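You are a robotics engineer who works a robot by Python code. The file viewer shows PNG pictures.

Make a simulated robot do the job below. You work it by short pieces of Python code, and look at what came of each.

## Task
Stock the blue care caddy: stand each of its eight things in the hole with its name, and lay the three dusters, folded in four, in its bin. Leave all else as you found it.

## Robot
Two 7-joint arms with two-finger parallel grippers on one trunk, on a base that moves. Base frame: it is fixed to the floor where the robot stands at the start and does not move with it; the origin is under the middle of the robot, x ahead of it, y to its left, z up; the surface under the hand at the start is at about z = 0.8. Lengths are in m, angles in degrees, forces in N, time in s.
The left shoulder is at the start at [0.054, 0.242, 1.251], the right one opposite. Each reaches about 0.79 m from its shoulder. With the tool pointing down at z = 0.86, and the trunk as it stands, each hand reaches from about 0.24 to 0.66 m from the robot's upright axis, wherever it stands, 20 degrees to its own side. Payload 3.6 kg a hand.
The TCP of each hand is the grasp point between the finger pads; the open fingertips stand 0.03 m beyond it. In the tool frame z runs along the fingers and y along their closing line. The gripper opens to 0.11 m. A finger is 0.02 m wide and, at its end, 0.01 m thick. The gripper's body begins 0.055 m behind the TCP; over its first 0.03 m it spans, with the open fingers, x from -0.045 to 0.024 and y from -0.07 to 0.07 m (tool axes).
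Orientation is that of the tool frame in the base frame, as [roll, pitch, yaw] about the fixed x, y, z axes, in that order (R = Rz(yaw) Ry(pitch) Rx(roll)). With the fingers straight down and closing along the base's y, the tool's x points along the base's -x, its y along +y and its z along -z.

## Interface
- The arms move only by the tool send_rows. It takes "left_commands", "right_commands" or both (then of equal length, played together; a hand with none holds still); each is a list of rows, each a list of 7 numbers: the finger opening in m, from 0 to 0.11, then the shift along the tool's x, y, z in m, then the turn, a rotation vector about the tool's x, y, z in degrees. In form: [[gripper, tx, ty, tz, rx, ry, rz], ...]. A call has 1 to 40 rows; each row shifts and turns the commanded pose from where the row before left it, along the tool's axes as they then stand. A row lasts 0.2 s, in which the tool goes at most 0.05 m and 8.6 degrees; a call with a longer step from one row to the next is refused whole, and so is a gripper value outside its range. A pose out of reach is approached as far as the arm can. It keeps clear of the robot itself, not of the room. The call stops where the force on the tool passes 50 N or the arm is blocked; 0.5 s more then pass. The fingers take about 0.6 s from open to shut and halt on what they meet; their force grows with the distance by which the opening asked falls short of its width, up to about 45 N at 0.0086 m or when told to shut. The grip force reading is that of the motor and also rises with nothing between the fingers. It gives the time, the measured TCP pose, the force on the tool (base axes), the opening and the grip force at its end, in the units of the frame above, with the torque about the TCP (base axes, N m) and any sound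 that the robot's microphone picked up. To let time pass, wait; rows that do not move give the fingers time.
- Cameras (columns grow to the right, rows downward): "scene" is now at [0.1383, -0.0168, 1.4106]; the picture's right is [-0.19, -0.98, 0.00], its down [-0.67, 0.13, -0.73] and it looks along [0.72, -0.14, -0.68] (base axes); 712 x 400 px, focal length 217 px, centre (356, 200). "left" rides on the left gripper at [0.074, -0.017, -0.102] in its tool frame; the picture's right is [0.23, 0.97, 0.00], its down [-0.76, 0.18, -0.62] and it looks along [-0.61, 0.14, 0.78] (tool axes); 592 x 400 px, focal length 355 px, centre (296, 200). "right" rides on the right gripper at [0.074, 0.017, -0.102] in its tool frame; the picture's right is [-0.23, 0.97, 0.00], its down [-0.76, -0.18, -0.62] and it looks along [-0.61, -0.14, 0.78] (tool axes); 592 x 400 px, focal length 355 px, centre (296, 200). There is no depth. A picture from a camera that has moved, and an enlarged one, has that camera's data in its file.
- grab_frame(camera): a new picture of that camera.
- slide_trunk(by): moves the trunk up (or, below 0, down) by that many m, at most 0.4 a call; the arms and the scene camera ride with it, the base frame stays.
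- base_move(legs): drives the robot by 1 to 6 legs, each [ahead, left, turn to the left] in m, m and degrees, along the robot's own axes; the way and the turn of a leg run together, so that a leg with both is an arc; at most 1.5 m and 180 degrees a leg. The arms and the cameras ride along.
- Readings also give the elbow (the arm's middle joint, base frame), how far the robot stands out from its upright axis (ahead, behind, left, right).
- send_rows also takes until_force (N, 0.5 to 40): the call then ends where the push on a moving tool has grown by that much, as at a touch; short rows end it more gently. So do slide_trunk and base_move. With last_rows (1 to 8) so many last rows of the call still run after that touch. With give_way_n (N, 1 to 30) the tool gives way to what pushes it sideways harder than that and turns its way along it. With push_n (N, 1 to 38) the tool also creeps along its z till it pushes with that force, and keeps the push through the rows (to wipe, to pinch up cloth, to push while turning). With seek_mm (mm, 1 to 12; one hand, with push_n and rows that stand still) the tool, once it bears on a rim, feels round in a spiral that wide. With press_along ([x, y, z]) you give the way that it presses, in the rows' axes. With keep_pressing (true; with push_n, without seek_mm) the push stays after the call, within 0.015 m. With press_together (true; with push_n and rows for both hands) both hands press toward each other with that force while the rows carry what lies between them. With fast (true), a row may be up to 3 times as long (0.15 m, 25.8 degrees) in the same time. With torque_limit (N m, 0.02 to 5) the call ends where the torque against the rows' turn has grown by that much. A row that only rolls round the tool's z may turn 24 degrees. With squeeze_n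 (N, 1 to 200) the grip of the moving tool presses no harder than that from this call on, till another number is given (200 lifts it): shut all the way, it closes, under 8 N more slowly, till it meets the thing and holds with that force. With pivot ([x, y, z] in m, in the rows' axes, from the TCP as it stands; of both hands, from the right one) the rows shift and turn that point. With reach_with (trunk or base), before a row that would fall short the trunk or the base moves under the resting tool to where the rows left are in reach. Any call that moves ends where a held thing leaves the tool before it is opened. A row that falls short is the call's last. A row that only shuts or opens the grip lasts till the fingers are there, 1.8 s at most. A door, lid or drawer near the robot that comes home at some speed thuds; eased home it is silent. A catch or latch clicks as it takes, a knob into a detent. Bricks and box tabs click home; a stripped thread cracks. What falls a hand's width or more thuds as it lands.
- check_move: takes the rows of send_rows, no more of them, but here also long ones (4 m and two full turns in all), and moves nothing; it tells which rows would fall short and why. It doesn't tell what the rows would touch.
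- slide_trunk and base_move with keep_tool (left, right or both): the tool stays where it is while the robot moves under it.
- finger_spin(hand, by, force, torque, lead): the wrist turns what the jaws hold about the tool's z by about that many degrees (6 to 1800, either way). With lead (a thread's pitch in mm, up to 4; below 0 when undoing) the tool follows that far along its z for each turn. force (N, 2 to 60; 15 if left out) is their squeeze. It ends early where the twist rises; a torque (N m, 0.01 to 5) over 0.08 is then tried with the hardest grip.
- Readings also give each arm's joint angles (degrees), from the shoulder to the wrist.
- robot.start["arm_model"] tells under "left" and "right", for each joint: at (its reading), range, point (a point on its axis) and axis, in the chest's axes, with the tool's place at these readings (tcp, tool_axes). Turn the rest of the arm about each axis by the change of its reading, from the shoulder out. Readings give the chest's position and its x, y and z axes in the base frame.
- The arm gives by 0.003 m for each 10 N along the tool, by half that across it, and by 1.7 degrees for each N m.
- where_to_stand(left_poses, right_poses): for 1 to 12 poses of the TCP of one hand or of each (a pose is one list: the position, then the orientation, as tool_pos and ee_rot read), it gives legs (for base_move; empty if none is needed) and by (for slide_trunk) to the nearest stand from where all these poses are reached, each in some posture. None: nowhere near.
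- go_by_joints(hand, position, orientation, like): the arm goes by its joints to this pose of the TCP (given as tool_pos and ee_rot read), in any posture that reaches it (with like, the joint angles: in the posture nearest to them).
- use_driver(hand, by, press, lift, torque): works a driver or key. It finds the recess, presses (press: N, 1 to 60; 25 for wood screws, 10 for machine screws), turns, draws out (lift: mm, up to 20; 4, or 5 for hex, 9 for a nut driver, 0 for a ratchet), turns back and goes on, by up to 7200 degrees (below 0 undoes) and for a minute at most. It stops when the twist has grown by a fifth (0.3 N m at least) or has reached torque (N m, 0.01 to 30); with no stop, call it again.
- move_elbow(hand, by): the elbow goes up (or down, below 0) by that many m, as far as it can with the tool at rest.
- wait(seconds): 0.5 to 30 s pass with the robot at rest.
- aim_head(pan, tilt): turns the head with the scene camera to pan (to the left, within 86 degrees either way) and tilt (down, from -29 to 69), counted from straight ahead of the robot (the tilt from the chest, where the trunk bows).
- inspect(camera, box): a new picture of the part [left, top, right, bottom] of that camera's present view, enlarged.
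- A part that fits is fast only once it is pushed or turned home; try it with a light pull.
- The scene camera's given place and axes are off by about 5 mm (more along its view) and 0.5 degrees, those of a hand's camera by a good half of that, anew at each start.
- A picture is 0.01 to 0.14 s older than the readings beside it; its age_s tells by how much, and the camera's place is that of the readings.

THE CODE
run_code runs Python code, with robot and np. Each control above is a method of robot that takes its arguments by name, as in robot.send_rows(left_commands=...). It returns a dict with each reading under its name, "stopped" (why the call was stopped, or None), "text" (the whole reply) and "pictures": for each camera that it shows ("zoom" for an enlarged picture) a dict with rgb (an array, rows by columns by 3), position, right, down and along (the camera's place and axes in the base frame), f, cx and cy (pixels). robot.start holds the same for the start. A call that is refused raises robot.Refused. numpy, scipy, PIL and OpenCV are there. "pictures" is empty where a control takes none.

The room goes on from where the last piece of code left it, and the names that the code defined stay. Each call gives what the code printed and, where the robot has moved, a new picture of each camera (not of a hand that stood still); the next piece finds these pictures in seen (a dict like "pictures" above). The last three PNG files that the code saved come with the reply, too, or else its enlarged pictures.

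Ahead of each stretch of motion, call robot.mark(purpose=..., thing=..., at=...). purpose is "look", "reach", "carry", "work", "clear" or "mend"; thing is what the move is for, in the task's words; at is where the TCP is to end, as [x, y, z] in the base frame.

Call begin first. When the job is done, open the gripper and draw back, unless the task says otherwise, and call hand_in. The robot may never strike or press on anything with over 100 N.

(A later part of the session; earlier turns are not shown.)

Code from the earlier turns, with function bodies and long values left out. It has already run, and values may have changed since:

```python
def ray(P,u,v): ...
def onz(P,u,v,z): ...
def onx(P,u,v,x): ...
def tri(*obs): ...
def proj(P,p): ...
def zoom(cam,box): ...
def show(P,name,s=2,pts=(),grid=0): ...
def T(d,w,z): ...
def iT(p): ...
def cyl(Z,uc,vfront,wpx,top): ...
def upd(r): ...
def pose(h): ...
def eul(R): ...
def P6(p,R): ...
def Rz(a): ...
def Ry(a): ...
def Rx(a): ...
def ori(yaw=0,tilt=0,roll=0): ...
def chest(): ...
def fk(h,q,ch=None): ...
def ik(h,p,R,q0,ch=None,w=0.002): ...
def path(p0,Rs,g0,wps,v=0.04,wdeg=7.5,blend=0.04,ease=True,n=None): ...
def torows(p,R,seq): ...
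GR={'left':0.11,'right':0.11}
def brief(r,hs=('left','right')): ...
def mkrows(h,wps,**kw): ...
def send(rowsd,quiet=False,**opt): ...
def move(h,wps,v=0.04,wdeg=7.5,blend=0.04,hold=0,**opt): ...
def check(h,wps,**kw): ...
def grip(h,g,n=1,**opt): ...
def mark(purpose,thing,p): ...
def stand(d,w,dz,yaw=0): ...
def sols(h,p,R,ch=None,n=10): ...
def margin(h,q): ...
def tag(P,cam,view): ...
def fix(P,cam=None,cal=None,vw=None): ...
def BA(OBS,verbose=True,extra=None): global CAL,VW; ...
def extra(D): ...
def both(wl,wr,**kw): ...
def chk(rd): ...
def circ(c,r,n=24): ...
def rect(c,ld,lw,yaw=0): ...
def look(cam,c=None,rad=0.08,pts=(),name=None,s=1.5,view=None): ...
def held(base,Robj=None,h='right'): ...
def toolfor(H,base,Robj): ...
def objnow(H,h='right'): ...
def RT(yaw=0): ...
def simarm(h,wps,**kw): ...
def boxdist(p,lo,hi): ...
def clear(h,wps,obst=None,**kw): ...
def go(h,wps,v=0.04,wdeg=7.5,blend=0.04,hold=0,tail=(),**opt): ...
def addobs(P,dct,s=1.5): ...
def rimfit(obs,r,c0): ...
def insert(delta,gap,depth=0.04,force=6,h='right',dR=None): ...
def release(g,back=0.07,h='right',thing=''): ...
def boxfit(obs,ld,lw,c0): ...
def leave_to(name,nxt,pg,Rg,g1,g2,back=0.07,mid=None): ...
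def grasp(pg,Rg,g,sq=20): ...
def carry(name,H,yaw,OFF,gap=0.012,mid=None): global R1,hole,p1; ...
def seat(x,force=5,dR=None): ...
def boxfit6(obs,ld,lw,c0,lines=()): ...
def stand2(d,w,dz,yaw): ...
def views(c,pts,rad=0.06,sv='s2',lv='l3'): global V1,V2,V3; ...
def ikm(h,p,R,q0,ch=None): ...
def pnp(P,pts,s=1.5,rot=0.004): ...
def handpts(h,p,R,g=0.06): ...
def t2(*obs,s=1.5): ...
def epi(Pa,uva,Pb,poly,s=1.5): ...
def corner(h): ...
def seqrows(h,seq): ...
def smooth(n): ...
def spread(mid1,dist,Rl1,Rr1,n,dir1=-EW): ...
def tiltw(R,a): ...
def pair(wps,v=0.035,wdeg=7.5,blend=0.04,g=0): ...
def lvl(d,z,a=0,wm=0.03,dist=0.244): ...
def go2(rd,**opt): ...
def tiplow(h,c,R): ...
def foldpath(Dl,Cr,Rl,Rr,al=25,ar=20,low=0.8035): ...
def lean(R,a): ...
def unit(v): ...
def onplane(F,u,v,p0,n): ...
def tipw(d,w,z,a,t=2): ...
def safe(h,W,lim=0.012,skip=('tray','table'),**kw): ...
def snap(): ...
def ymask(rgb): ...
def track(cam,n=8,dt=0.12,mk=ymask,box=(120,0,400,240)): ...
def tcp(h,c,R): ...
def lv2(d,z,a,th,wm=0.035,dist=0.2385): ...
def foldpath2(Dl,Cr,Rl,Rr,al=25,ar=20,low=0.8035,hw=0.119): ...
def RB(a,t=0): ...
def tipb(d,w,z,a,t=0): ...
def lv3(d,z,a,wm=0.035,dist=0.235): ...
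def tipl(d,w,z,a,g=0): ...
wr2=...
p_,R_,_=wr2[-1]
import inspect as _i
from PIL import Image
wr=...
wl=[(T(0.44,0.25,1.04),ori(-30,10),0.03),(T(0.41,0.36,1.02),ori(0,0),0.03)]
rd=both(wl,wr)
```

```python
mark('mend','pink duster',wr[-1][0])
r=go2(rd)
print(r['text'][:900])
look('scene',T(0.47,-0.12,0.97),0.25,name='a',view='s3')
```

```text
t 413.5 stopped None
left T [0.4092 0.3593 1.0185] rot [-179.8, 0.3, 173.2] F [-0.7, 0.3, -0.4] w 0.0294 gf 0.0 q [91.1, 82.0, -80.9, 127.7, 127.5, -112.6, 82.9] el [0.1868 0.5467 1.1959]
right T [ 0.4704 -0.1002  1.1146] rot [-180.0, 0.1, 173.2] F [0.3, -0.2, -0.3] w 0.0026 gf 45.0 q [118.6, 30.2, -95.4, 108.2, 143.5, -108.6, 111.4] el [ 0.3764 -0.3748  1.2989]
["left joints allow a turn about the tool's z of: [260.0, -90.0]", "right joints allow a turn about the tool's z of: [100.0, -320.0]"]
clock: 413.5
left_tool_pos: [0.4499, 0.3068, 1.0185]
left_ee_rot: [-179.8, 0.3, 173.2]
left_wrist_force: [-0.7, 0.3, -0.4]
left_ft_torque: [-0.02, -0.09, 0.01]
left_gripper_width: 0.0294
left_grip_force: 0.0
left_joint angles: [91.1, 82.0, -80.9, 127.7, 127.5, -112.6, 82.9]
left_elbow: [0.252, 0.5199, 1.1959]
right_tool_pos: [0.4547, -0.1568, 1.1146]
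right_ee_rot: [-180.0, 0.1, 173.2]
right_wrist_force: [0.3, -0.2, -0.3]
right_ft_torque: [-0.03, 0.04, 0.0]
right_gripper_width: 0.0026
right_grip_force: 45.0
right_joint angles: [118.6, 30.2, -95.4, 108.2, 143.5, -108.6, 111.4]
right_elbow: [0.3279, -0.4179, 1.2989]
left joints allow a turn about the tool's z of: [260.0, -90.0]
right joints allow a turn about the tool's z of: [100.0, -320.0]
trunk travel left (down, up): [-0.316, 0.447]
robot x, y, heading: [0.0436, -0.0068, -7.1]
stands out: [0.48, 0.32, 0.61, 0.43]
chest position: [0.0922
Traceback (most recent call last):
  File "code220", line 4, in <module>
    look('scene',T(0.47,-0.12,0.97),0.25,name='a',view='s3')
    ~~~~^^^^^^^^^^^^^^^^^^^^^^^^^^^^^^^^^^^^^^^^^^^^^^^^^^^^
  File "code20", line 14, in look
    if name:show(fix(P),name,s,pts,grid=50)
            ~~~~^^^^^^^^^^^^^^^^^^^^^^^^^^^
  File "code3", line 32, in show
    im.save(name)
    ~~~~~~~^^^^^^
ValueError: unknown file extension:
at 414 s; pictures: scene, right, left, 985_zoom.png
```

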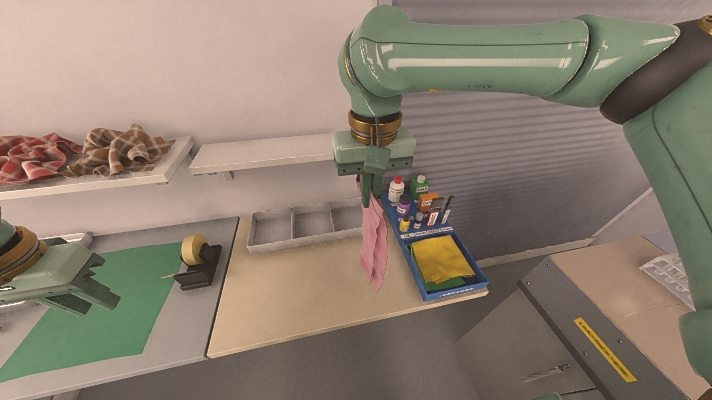

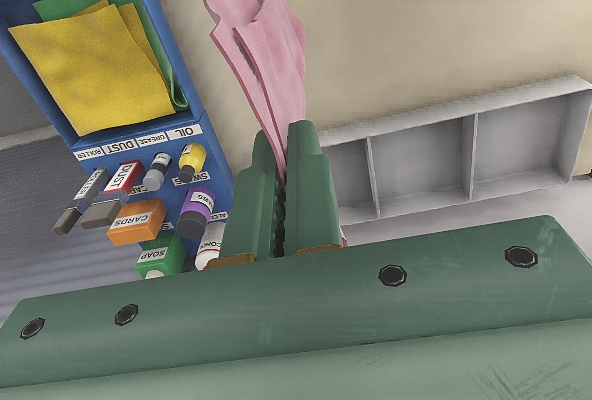

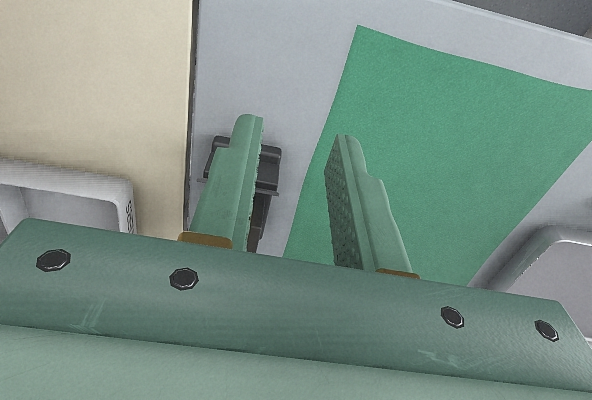

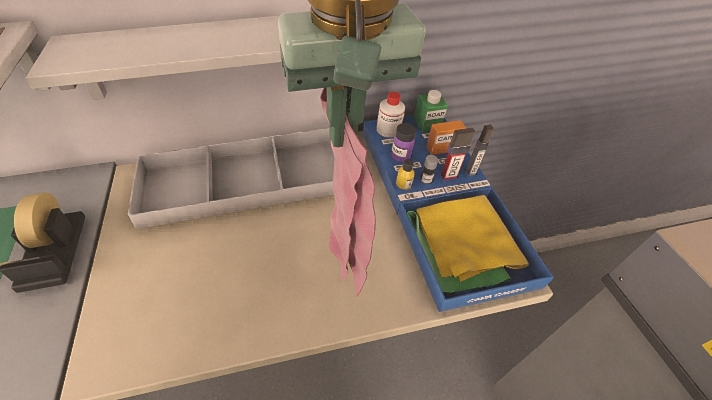

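```python
look('scene',T(0.47,-0.10,0.98),0.13,name='a.png',view='s3')
r=robot.inspect(camera='right',box=[170,0,370,135])
Image.fromarray(r['pictures']['zoom']['rgb']).save('b.png')
look('scene',T(0.47,-0.31,0.83),0.11,name='c.png',view='s3')
```

```text
at 417 s; pictures: a.png, b.png, c.png
```

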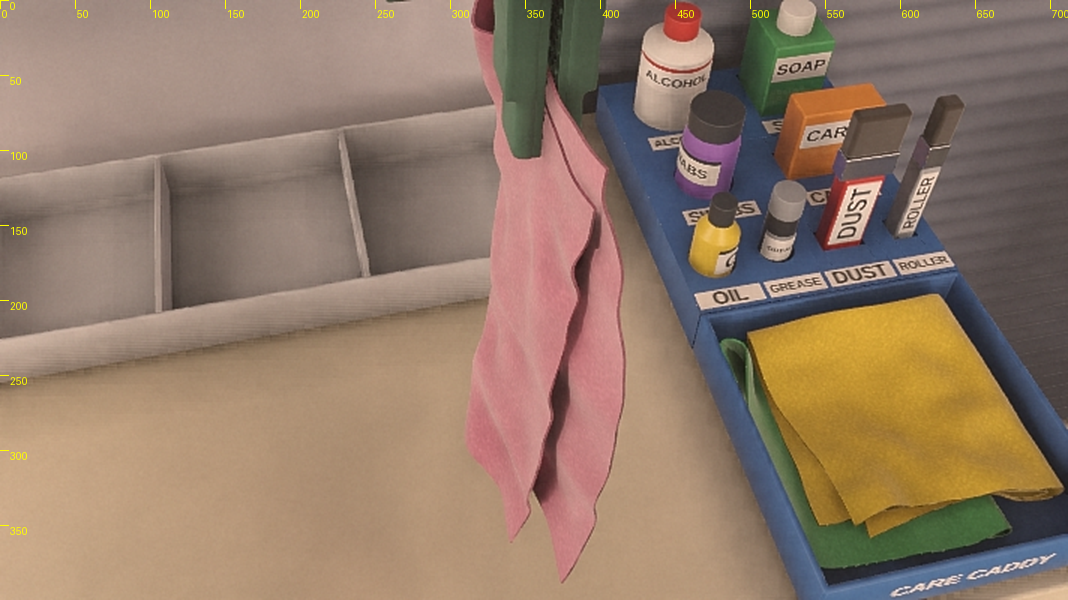

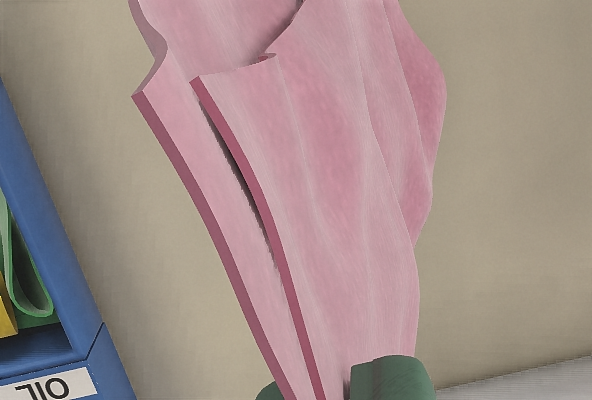

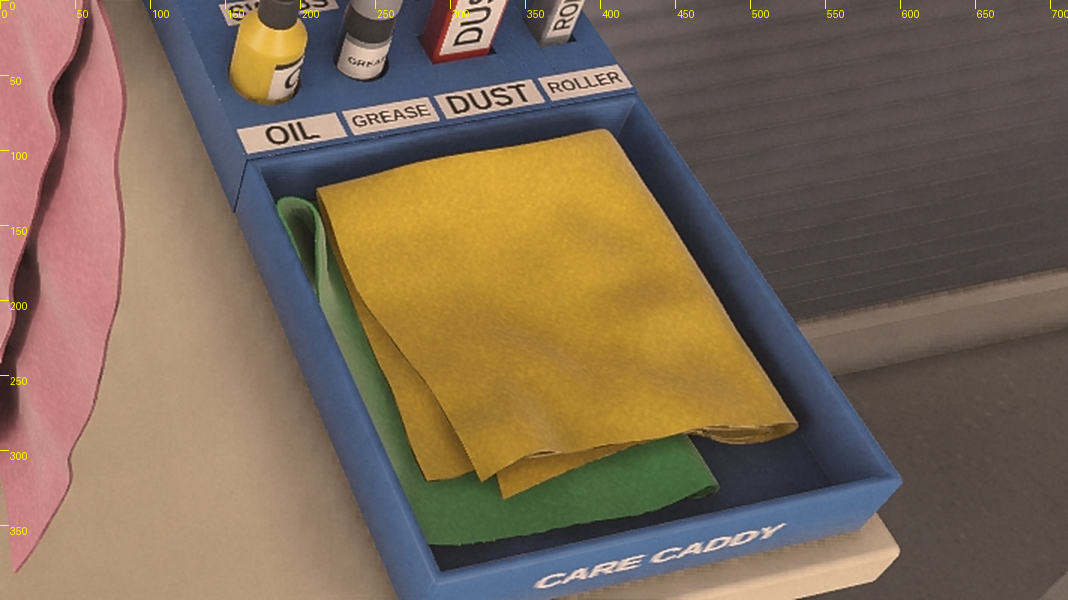

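```python
wr=[(T(0.47,0.10,1.105),RB(0),0),(T(0.47,0.165,1.078),RB(0),0)]
wr2=[(T(0.47,0.15,1.045),RB(3),0),(T(0.47,0.09,1.01),RB(15),0),(T(0.47,-0.01,0.92),RB(38),0),(T(0.47,-0.082,0.848),RB(58),0)]
print(clear('right',wr+wr2))
mark('mend','pink duster',wr2[-1][0])
r=go('right',wr,v=0.035)
look('scene',T(0.47,0.16,0.92),0.16,name='a.png',view='s3')
```

```text
17 rows {'shelf': (0.141, 'row', 13, 'pt', 20), 'tshelf': (0.118, 'row', 7, 'pt', 4), 'wall': (0.245, 'row', 16, 'pt', 20), 'tray': (0.103, 'row', 16, 'pt', 0), 'items': (0.117, 'row', 16, 'pt', 20), 'front': (0.071, 'row', 16, 'pt', 20), 'table': (0.013, 'row', 16, 'pt', 16), 'brush': (0.084, 'row', 16, 'pt', 20), 'caddy': (0.039, 'row', 16, 'pt', 1)} ikerr 0.0 minmargin 7 end q [ 52.  46. -76.  98. 124. -45.  30.]
None
t 419.4 stopped None
right T [0.4697 0.165  1.0786] rot [179.9, 0.0, 173.0] F [0.0, -0.5, -0.1] w 0.0026 gf 45.1 q [112.6, -19.0, -95.2, 61.4, 141.1, -106.6, 113.1] el [ 0.3879 -0.1137  1.2699]
["right joints allow a turn about the tool's z of: [70.0, -310.0]"]
at 420 s; pictures: scene, right, a.png
```

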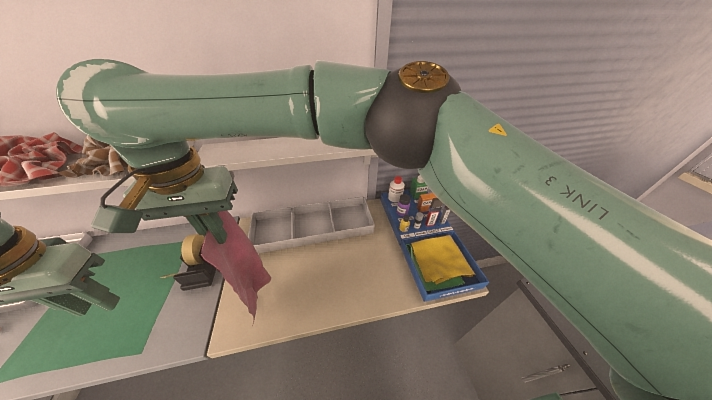

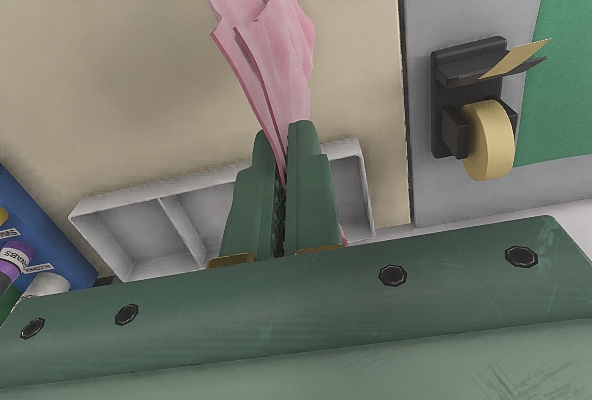

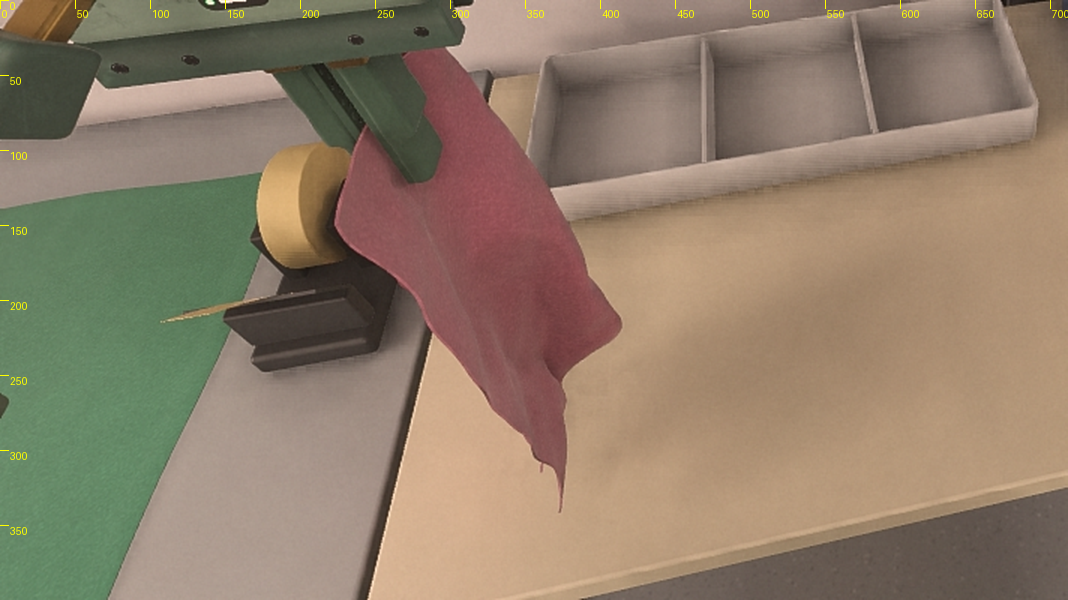

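```python
r=go('right',wr2,v=0.03)
look('scene',T(0.47,0.04,0.81),0.16,name='a.png',view='s3')
```

```text
t 425.0 stopped None
right T [ 0.4696 -0.0822  0.8486] rot [122.2, -0.3, 172.7] F [0.3, 0.0, 0.3] w 0.0026 gf 45.1 q [51.2, 45.7, -73.9, 98.4, 122.8, -45.9, 31.9] el [ 0.2794 -0.4462  1.032 ]
["right joints allow a turn about the tool's z of: [170.0, -220.0]"]
at 425 s; pictures: scene, right, a.png
```

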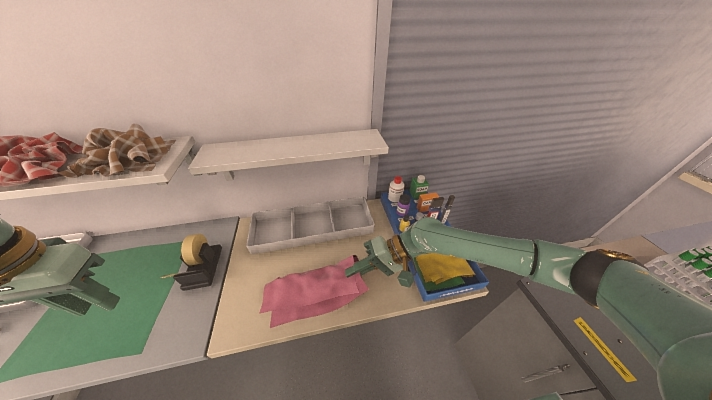

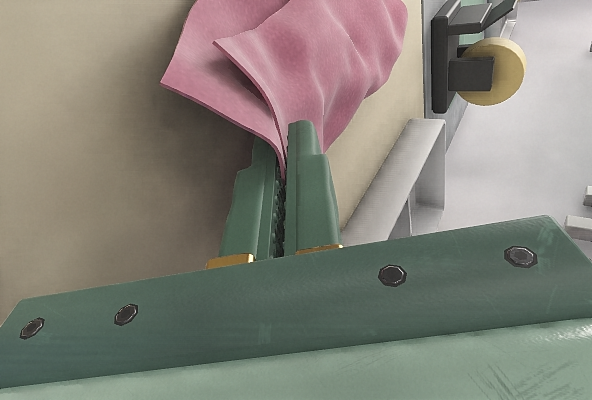

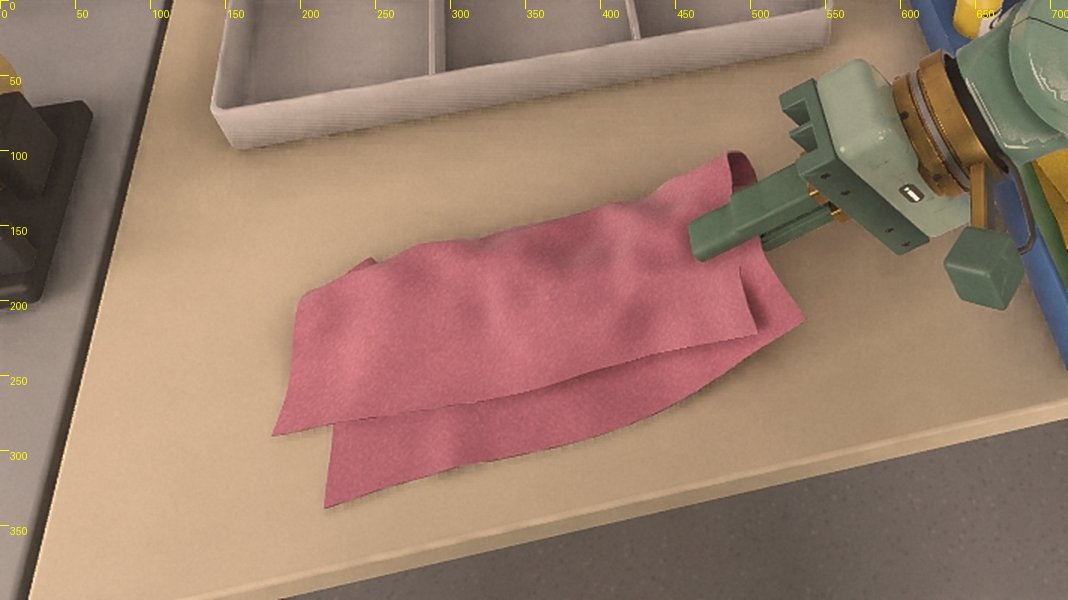

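```python
F=look('scene',T(0.47,0.04,0.81),0.16,name='a.png',view='s3')
print(type(F), F.keys() if isinstance(F,dict) else None)
for n,(u,v,z) in dict(topL=(272,435,0.801),botL=(325,507,0.799),botHid=(333,423,0.799),spineL=(300,298,0.806),bump=(371,258,0.80),sp2=(420,245,0.808),sp3=(530,226,0.808),sp4=(620,202,0.81),topmid=(500,397,0.802),botmid=(560,445,0.799),topR=(757,333,0.82),botR=(805,319,0.815),spR=(730,152,0.84)).items():
    print(n,iT(onz(F,u/1.5,v/1.5,z)))
look('scene',T(0.47,0.13,0.80),0.08,name='b.png',view='s3')
look('scene',T(0.47,-0.05,0.82),0.08,name='c.png',view='s3')
```

```text
<class 'dict'> dict_keys(['position', 'right', 'down', 'along', 'f', 'cx', 'cy', 'age_s', 'rgb', 'cam', 'view'])
topL [0.4375 0.1742 0.801 ]
botL [0.3997 0.1462 0.799 ]
botHid [0.4382 0.1455 0.799 ]
spineL [0.5052 0.1661 0.806 ]
bump [0.5247 0.1312 0.8   ]
sp2 [0.5226 0.1026 0.808 ]
sp3 [0.522  0.0415 0.808 ]
sp4 [ 0.5257 -0.0105  0.81  ]
topmid [0.433  0.0622 0.802 ]
botmid [0.4051 0.0342 0.799 ]
topR [ 0.4313 -0.0711  0.82  ]
botR [ 0.4357 -0.0979  0.815 ]
spR [ 0.5268 -0.0756  0.84  ]
at 425 s; pictures: a.png, b.png, c.png
```

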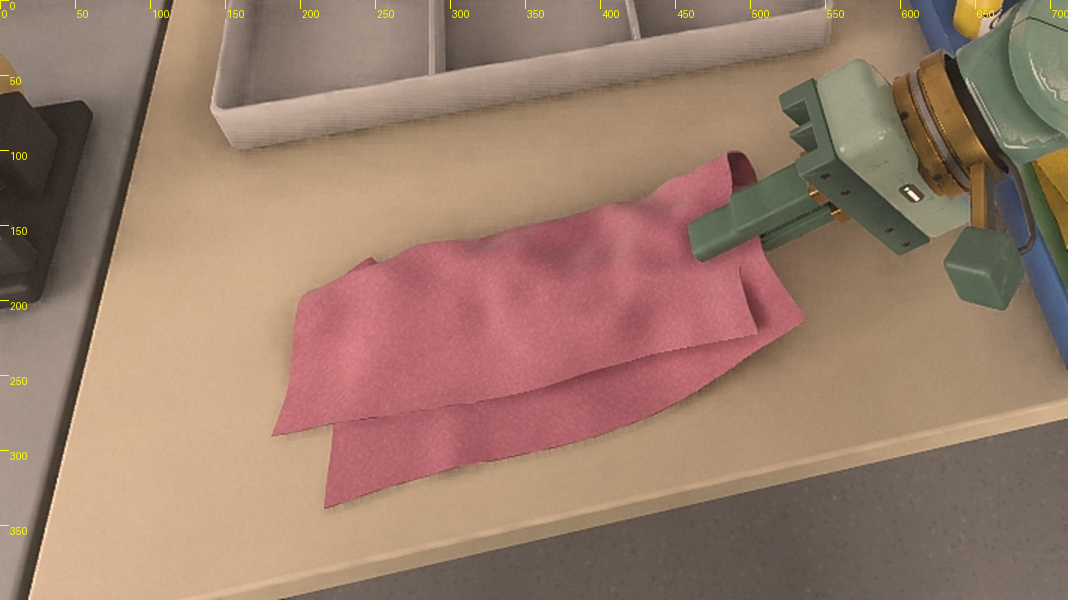

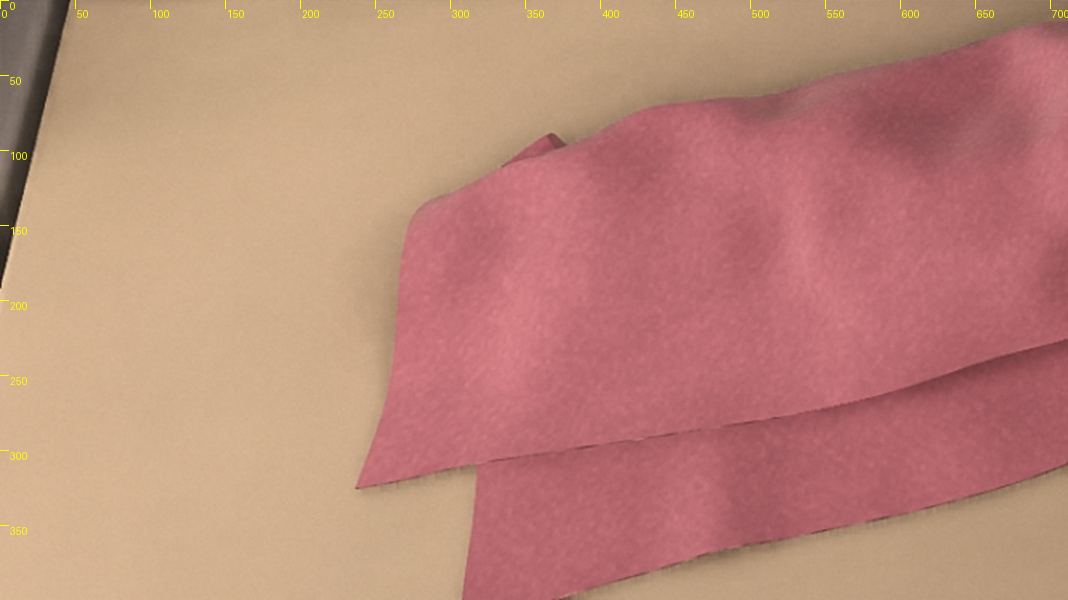

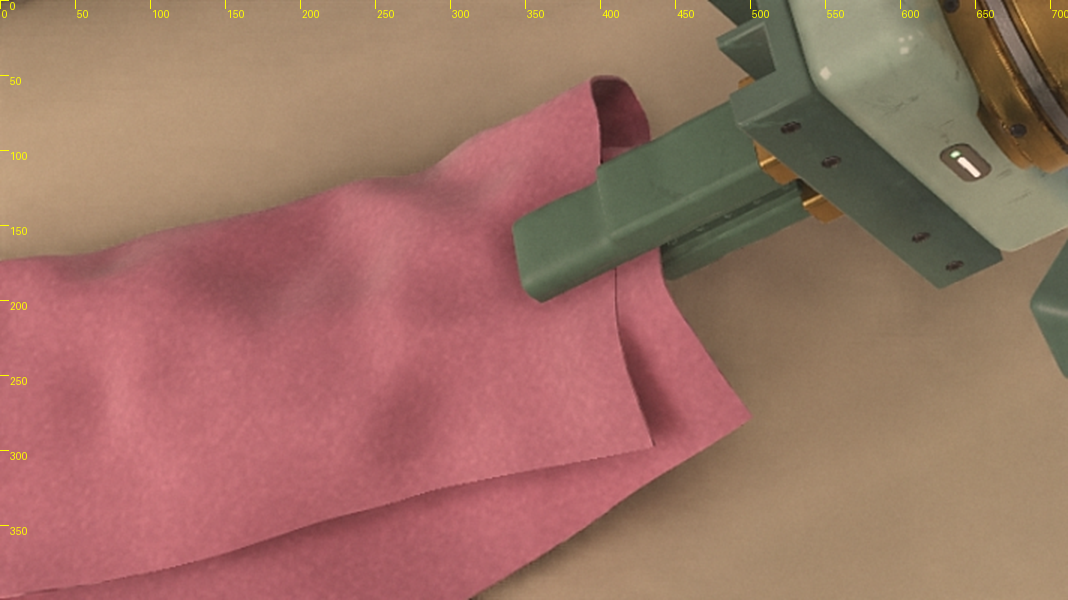

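```python
import linecache,re
ks=sorted([k for k in linecache.cache if re.fullmatch(r'code\d+',k)],key=lambda s:int(s[4:]))
print(len(ks),ks[:3],ks[-3:])
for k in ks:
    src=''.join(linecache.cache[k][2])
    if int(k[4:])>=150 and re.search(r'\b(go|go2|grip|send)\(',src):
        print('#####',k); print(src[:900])
```

```text
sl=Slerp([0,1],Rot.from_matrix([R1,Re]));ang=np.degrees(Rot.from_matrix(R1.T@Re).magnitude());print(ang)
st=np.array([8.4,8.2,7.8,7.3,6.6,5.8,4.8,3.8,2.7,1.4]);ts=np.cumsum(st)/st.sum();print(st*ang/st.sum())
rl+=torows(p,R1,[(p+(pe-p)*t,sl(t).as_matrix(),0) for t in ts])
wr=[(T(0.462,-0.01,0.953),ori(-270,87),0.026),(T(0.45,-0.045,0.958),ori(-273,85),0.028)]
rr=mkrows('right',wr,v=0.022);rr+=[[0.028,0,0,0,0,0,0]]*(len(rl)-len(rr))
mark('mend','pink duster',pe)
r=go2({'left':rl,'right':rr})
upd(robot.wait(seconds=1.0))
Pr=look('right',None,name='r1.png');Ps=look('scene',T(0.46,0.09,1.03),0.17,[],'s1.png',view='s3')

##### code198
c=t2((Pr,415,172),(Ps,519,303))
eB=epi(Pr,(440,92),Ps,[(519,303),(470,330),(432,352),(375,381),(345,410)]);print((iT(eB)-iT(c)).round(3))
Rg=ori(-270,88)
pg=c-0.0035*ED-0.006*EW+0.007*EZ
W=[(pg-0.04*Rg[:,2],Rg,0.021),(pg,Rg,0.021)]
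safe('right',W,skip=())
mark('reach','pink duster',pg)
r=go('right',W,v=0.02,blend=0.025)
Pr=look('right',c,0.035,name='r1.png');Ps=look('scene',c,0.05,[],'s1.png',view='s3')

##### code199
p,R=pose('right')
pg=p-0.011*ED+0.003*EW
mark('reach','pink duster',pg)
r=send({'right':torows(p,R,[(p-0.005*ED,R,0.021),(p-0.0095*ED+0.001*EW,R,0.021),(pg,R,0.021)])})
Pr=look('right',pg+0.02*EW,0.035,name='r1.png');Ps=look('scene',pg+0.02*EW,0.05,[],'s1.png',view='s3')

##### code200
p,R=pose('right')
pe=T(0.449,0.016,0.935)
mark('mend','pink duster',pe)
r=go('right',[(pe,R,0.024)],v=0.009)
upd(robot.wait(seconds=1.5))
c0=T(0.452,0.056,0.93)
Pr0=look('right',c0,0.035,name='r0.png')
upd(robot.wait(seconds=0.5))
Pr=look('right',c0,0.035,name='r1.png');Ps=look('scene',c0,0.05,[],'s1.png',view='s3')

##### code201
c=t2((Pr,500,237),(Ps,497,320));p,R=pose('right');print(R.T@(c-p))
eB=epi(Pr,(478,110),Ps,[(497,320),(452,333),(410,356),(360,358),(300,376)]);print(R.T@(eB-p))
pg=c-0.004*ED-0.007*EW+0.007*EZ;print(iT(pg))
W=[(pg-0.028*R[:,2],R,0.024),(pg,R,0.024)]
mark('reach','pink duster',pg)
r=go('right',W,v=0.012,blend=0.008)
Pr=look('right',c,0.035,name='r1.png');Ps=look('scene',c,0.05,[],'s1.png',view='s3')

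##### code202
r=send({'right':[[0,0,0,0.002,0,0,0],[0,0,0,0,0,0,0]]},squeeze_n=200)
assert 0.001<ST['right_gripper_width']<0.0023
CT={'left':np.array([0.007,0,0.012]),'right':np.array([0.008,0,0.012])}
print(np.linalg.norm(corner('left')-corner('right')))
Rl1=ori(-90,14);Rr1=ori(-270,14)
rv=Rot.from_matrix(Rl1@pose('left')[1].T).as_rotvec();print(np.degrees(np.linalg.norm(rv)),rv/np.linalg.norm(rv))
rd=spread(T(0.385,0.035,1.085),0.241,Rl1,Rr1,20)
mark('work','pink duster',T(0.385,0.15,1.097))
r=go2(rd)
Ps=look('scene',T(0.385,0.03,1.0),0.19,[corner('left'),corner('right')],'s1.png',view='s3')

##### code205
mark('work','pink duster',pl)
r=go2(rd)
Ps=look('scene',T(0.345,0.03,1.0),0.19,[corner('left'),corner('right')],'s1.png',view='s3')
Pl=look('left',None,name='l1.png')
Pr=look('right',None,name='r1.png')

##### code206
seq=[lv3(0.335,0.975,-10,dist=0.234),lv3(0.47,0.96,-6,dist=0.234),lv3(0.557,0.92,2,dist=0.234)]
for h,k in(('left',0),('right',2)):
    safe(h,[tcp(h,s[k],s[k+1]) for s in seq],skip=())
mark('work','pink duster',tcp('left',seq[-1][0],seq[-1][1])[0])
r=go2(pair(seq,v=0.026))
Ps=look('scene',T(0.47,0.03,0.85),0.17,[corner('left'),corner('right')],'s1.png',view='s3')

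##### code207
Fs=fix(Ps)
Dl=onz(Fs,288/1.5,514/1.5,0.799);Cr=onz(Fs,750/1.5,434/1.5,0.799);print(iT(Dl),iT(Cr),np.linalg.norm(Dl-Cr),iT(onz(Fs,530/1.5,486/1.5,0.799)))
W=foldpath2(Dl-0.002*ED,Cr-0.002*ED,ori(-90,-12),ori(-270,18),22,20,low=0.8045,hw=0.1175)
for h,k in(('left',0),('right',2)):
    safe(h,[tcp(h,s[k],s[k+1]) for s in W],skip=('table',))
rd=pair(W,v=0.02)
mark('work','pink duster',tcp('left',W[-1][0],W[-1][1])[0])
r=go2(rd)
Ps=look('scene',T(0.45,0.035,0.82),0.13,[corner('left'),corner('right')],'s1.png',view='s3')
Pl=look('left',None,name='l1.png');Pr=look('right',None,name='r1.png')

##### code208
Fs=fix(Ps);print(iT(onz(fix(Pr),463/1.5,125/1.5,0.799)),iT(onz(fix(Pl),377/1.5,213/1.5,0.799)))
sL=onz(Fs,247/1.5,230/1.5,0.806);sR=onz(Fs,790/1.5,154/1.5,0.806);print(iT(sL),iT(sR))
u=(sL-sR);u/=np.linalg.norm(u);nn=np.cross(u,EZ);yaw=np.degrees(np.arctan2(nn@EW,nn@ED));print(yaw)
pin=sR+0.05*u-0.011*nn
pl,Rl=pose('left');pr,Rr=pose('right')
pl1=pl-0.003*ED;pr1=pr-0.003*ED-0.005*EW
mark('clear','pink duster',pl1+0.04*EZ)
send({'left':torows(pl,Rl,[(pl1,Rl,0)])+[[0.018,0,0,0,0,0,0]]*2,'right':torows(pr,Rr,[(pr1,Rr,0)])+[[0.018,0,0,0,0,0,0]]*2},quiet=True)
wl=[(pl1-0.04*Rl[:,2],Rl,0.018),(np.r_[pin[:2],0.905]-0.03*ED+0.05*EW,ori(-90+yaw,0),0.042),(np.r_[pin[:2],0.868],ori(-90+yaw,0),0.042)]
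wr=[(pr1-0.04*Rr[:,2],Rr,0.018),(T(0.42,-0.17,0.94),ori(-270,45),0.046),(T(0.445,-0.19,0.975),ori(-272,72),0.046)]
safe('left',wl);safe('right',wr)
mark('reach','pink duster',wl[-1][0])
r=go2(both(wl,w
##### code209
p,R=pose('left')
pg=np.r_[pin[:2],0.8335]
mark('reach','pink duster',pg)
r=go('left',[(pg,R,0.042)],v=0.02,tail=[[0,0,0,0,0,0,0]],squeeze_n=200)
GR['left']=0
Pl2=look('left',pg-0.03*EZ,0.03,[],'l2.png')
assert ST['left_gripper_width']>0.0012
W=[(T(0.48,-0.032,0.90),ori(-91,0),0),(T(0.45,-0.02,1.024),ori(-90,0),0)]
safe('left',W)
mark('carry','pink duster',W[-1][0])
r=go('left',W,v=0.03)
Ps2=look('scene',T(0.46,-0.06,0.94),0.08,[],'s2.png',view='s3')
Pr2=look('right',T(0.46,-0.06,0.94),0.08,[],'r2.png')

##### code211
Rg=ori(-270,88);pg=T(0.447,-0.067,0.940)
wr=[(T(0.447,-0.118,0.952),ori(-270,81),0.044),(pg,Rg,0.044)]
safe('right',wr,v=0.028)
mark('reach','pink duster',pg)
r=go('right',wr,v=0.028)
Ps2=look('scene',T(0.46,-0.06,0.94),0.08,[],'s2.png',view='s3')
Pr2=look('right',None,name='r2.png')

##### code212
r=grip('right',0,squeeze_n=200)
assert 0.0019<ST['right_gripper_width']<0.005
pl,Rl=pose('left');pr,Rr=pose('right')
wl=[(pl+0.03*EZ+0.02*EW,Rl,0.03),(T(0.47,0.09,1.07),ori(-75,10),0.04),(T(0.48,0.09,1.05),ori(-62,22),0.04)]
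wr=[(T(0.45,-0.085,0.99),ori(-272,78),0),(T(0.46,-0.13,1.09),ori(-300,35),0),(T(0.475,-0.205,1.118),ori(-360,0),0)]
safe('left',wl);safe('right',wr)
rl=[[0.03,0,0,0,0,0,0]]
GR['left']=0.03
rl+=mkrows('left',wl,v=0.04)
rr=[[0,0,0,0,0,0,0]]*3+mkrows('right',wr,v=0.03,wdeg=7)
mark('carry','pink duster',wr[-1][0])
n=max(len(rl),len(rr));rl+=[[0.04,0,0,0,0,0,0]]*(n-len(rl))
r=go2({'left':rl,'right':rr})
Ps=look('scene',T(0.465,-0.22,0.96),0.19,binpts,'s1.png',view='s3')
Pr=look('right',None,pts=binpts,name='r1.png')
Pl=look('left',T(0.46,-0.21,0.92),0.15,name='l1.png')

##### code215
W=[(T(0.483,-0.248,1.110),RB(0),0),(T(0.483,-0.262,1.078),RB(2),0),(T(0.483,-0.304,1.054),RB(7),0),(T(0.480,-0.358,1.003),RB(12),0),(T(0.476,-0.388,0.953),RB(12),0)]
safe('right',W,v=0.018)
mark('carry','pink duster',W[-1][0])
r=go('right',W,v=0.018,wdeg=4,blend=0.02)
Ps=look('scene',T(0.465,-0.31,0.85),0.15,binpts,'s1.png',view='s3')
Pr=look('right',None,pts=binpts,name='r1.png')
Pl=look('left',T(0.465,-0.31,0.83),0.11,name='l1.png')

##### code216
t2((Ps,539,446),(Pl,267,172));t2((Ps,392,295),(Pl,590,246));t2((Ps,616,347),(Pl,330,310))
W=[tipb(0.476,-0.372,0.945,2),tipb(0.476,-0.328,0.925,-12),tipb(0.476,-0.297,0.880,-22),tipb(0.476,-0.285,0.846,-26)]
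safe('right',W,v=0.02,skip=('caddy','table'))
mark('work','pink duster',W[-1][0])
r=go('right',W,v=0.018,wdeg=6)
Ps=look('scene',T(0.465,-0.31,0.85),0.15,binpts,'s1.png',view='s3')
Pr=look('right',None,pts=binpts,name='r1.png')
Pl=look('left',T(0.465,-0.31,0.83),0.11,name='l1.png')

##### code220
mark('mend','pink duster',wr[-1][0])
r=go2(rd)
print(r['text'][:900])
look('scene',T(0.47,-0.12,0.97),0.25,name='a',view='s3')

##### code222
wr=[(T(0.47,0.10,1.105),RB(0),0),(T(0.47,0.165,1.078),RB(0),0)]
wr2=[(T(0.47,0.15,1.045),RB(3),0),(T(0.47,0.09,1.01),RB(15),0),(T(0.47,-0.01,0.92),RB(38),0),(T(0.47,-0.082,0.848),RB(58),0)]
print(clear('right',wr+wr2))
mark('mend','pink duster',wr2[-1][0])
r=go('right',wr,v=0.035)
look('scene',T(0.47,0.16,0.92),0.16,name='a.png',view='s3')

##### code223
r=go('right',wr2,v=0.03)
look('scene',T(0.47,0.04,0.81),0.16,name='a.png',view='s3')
at 425 s; pictures: none, as the robot has not moved
```

```python
out=[]
for k in ks:
    src=''.join(linecache.cache[k][2])
    if 60<=int(k[4:])<=222 and re.search(r'\b(go|go2|grip|send)\(',src) and re.search(r'0\.83[0-9]|push_n|until_force',src) and 'duster' in src:
        out.append(k)
print(out)
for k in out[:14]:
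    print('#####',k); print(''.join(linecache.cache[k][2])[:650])
```

```text
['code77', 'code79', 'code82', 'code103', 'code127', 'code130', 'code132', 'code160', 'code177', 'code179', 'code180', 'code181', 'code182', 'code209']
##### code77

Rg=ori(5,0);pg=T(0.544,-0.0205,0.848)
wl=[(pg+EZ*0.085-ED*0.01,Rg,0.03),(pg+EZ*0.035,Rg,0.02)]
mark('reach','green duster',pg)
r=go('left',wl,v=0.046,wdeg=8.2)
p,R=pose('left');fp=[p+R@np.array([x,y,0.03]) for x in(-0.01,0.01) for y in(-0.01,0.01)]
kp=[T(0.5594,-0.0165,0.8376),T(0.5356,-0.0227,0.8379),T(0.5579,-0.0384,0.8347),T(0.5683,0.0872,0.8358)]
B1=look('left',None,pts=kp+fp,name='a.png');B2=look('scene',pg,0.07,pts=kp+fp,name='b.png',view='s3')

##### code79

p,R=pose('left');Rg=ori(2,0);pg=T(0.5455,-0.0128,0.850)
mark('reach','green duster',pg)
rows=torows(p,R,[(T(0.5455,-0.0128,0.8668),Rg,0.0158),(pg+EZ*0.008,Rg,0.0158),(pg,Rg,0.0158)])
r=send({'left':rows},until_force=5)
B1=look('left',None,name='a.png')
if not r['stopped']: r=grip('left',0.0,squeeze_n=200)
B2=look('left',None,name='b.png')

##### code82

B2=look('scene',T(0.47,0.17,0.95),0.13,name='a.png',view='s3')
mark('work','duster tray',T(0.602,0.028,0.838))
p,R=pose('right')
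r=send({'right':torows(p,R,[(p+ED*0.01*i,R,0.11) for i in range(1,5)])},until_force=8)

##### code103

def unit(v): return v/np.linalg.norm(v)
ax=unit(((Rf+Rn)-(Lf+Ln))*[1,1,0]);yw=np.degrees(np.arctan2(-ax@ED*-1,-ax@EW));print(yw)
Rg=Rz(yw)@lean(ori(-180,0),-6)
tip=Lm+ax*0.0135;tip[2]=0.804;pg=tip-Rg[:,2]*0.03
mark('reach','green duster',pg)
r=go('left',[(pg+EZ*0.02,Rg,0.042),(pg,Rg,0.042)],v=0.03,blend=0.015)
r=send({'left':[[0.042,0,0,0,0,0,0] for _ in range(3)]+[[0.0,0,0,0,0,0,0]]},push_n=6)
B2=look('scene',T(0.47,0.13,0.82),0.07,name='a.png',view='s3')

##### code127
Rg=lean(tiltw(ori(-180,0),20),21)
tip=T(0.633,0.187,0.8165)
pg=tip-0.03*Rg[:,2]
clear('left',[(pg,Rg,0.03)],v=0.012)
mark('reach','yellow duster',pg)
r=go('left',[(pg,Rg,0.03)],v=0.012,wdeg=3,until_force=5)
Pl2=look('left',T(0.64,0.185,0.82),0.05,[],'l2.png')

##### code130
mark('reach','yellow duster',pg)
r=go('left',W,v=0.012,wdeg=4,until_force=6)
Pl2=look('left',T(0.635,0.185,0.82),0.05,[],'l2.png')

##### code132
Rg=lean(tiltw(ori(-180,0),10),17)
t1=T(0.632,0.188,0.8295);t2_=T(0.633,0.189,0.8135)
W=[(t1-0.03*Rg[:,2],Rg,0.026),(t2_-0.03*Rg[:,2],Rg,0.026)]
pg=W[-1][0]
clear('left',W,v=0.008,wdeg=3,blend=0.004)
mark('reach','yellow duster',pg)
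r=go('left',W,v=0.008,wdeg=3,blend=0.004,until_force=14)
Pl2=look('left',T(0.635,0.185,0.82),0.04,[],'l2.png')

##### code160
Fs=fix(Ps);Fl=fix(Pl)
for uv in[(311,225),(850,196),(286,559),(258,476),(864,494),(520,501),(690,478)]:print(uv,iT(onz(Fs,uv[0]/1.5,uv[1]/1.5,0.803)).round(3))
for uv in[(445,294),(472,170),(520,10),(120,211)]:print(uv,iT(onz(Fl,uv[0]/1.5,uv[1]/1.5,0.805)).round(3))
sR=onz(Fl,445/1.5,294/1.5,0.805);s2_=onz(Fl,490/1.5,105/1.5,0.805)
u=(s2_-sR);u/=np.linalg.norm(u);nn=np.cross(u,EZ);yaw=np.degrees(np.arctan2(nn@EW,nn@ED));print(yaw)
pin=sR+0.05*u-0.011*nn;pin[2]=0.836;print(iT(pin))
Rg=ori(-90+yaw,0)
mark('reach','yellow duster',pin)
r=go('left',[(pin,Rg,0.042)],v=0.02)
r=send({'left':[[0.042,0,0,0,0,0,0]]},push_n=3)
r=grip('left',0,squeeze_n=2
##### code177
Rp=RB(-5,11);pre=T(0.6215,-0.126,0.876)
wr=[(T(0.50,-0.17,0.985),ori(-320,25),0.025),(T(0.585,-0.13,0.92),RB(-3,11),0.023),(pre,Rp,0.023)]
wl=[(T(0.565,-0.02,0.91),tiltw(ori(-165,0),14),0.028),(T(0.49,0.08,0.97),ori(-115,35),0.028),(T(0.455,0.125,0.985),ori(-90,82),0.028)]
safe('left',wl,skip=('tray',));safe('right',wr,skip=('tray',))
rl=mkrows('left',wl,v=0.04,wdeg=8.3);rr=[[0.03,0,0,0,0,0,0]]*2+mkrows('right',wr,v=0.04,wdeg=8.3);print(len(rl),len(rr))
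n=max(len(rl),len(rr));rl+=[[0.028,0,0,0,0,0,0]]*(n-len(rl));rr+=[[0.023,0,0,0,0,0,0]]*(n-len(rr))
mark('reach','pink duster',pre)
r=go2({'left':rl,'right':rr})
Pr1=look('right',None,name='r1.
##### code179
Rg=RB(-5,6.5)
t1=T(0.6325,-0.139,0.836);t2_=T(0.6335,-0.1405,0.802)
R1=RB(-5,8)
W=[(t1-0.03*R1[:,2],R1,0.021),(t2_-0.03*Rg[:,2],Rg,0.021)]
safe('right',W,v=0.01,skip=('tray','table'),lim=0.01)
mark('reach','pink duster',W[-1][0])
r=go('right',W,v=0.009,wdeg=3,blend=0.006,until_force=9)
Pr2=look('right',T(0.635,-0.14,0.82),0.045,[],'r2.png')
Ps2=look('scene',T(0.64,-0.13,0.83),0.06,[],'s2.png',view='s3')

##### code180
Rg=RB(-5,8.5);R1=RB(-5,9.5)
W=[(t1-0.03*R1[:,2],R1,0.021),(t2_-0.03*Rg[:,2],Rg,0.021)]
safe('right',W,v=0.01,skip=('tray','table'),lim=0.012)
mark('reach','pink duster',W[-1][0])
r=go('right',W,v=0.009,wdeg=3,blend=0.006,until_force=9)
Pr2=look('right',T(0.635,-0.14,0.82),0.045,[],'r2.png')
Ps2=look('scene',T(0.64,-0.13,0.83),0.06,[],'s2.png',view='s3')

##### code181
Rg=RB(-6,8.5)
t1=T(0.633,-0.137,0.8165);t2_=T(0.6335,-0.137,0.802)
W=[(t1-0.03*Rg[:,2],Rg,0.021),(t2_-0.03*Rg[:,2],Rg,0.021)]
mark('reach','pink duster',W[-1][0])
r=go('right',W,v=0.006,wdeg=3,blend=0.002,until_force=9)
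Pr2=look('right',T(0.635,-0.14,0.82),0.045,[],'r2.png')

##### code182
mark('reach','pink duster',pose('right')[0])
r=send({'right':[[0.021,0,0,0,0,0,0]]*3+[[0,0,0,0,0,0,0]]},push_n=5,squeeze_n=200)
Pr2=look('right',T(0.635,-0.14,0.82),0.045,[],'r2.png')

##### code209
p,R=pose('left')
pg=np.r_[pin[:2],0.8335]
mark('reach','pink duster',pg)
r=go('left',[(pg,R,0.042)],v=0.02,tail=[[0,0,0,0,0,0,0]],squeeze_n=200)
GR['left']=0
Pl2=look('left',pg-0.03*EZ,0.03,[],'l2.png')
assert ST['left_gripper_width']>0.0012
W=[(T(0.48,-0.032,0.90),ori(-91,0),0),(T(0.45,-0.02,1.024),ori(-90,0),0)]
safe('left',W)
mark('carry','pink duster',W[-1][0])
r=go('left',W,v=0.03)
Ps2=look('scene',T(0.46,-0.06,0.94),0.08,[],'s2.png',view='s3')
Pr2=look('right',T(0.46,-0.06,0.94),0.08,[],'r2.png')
at 425 s; pictures: none, as the robot has not moved
```

```python
Rg=ori(-90,0)
wl=[(T(0.445,0.215,0.95),ori(-62,0),0.034),(T(0.466,0.159,0.885),ori(-88,0),0.034),(T(0.466,0.159,0.866),Rg,0.034)]
safe('left',wl)
rd={'left':mkrows('left',wl,v=0.03,wdeg=8.3)};print(len(rd['left']));chk(rd)
mark('reach','pink duster',wl[-1][0])
r=go2(rd)
p,R=pose('left')
fp=[np.r_[(p+R@np.array([x,y,0]))[:2],0.801] for x in(-0.01,0.01) for y in(-0.027,-0.017,0.017,0.027)]
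Pl=look('left',T(0.46,0.14,0.80),0.07,fp,'l1.png');Ps=look('scene',T(0.46,0.14,0.81),0.08,fp,'s1.png',view='s3')
```

```text
left {'shelf': 0.144, 'tshelf': 0.106, 'wall': 0.238, 'tray': 0.119, 'items': 0.37, 'front': 0.355, 'table': 0.038, 'brush': 0.437, 'caddy': 0.349} q [ 82.  40. -98. 111. 100. -93.  11.]
13
every row is in reach
t 428.0 stopped None
left T [0.4658 0.1588 0.8656] rot [-179.9, -0.1, 82.8] F [-0.2, 0.1, -0.1] w 0.0323 gf 0.3 q [68.7, 39.9, -81.4, 110.7, 99.8, -107.0, 13.7] el [0.3415 0.4186 1.0781]
["left joints allow a turn about the tool's z of: [190.0, -160.0]"]
at 428 s; pictures: scene, left, l1.png, s1.png
```

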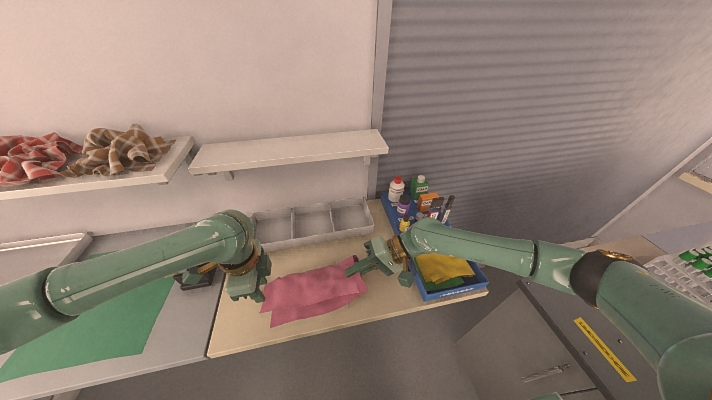

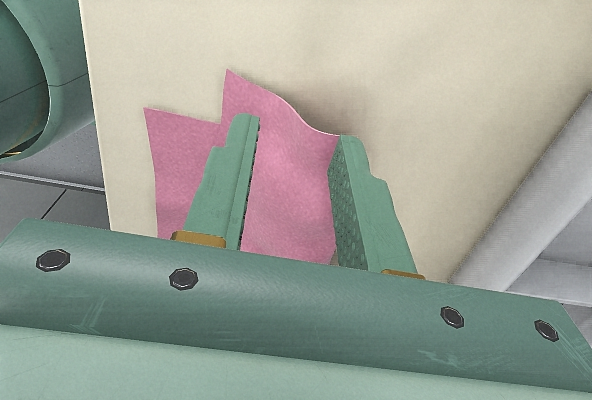

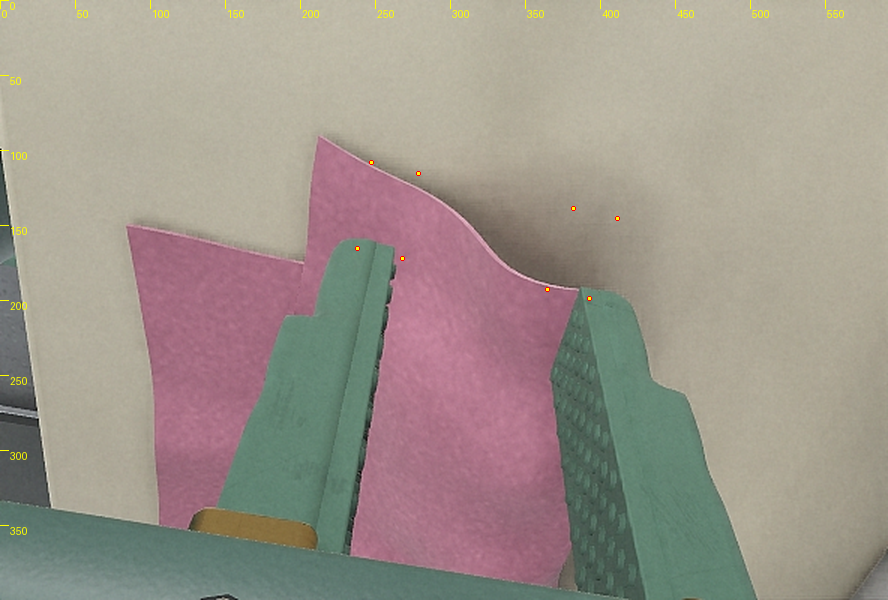

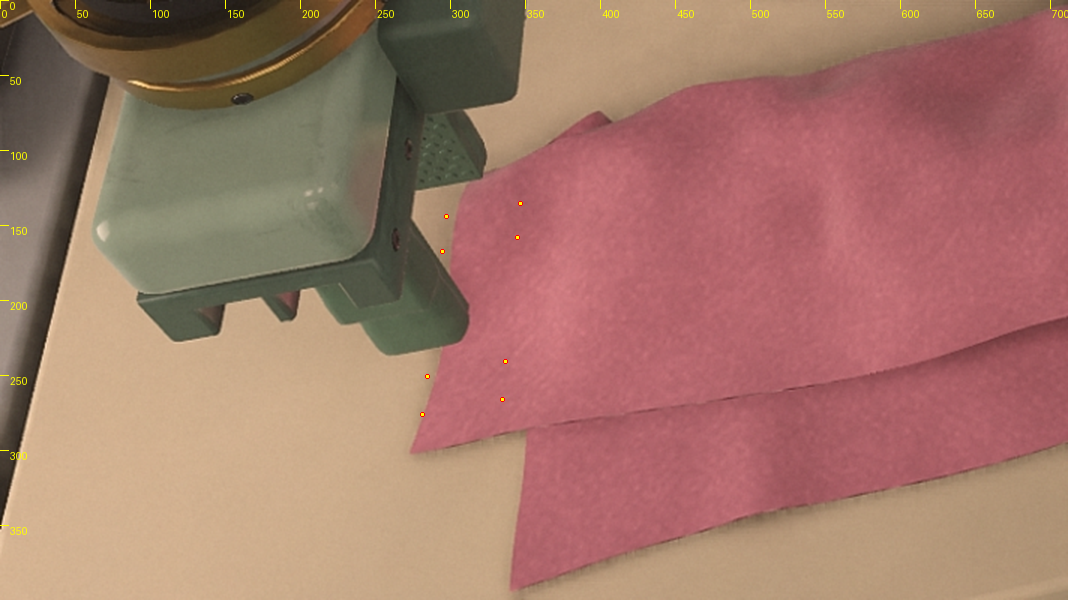

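```python
cT=t2((Pl,318,136),(Ps,411,452));cB=t2((Pl,127,226),(Ps,511,589));cH=t2((Pl,303,263),(Ps,528,428))
poly=[(411,452),(428,400),(440,350),(450,270),(456,215),(465,185),(500,165)]
for uv in[(370,166),(430,195),(470,228),(510,270),(545,285),(578,289)]:
    epi(Pl,uv,Ps,poly)
```

```text
[0.4285 0.1712 0.8018] [0.0013, 0.0013]
[0.3903 0.1429 0.8029] [0.0013, 0.0013]
[0.4285 0.1421 0.8018] [0.0015, 0.0015]
[0.4387 0.1684 0.8019] 0.0001 [423. 414.]
[0.452  0.1657 0.8035] 0.0001 [438. 359.]
[0.4612 0.1632 0.8099] 0.0 [445. 311.]
[0.4705 0.1601 0.8189] 0.0001 [451. 261.]
[0.4778 0.1595 0.8209] 0.0 [454. 230.]
[0.4849 0.1596 0.8196] 0.0001 [458. 208.]
at 428 s; pictures: none, as the robot has not moved
```

```python
pg=T(0.4565,0.157,0.8325)
mark('reach','pink duster',pg)
r=go('left',[(T(0.4565,0.157,0.852),Rg,0.030),(pg,Rg,0.030)],v=0.014,blend=0.008,tail=[[0.030,0,0,0,0,0,0]])
Pl=look('left',T(0.45,0.15,0.80),0.05,[],'l1.png');Ps=look('scene',T(0.46,0.14,0.81),0.08,[],'s1.png',view='s3')
```

```text
t 429.0 stopped None
left T [0.4563 0.1569 0.8326] rot [-179.8, -0.1, 83.3] F [0.0, 0.4, -0.2] w 0.0294 gf 0.1 q [64.3, 39.2, -82.3, 109.2, 93.8, -103.4, 12.3] el [0.3328 0.4157 1.06  ]
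["left joints allow a turn about the tool's z of: [180.0, -160.0]"]
at 429 s; pictures: scene, left, l1.png, s1.png
```

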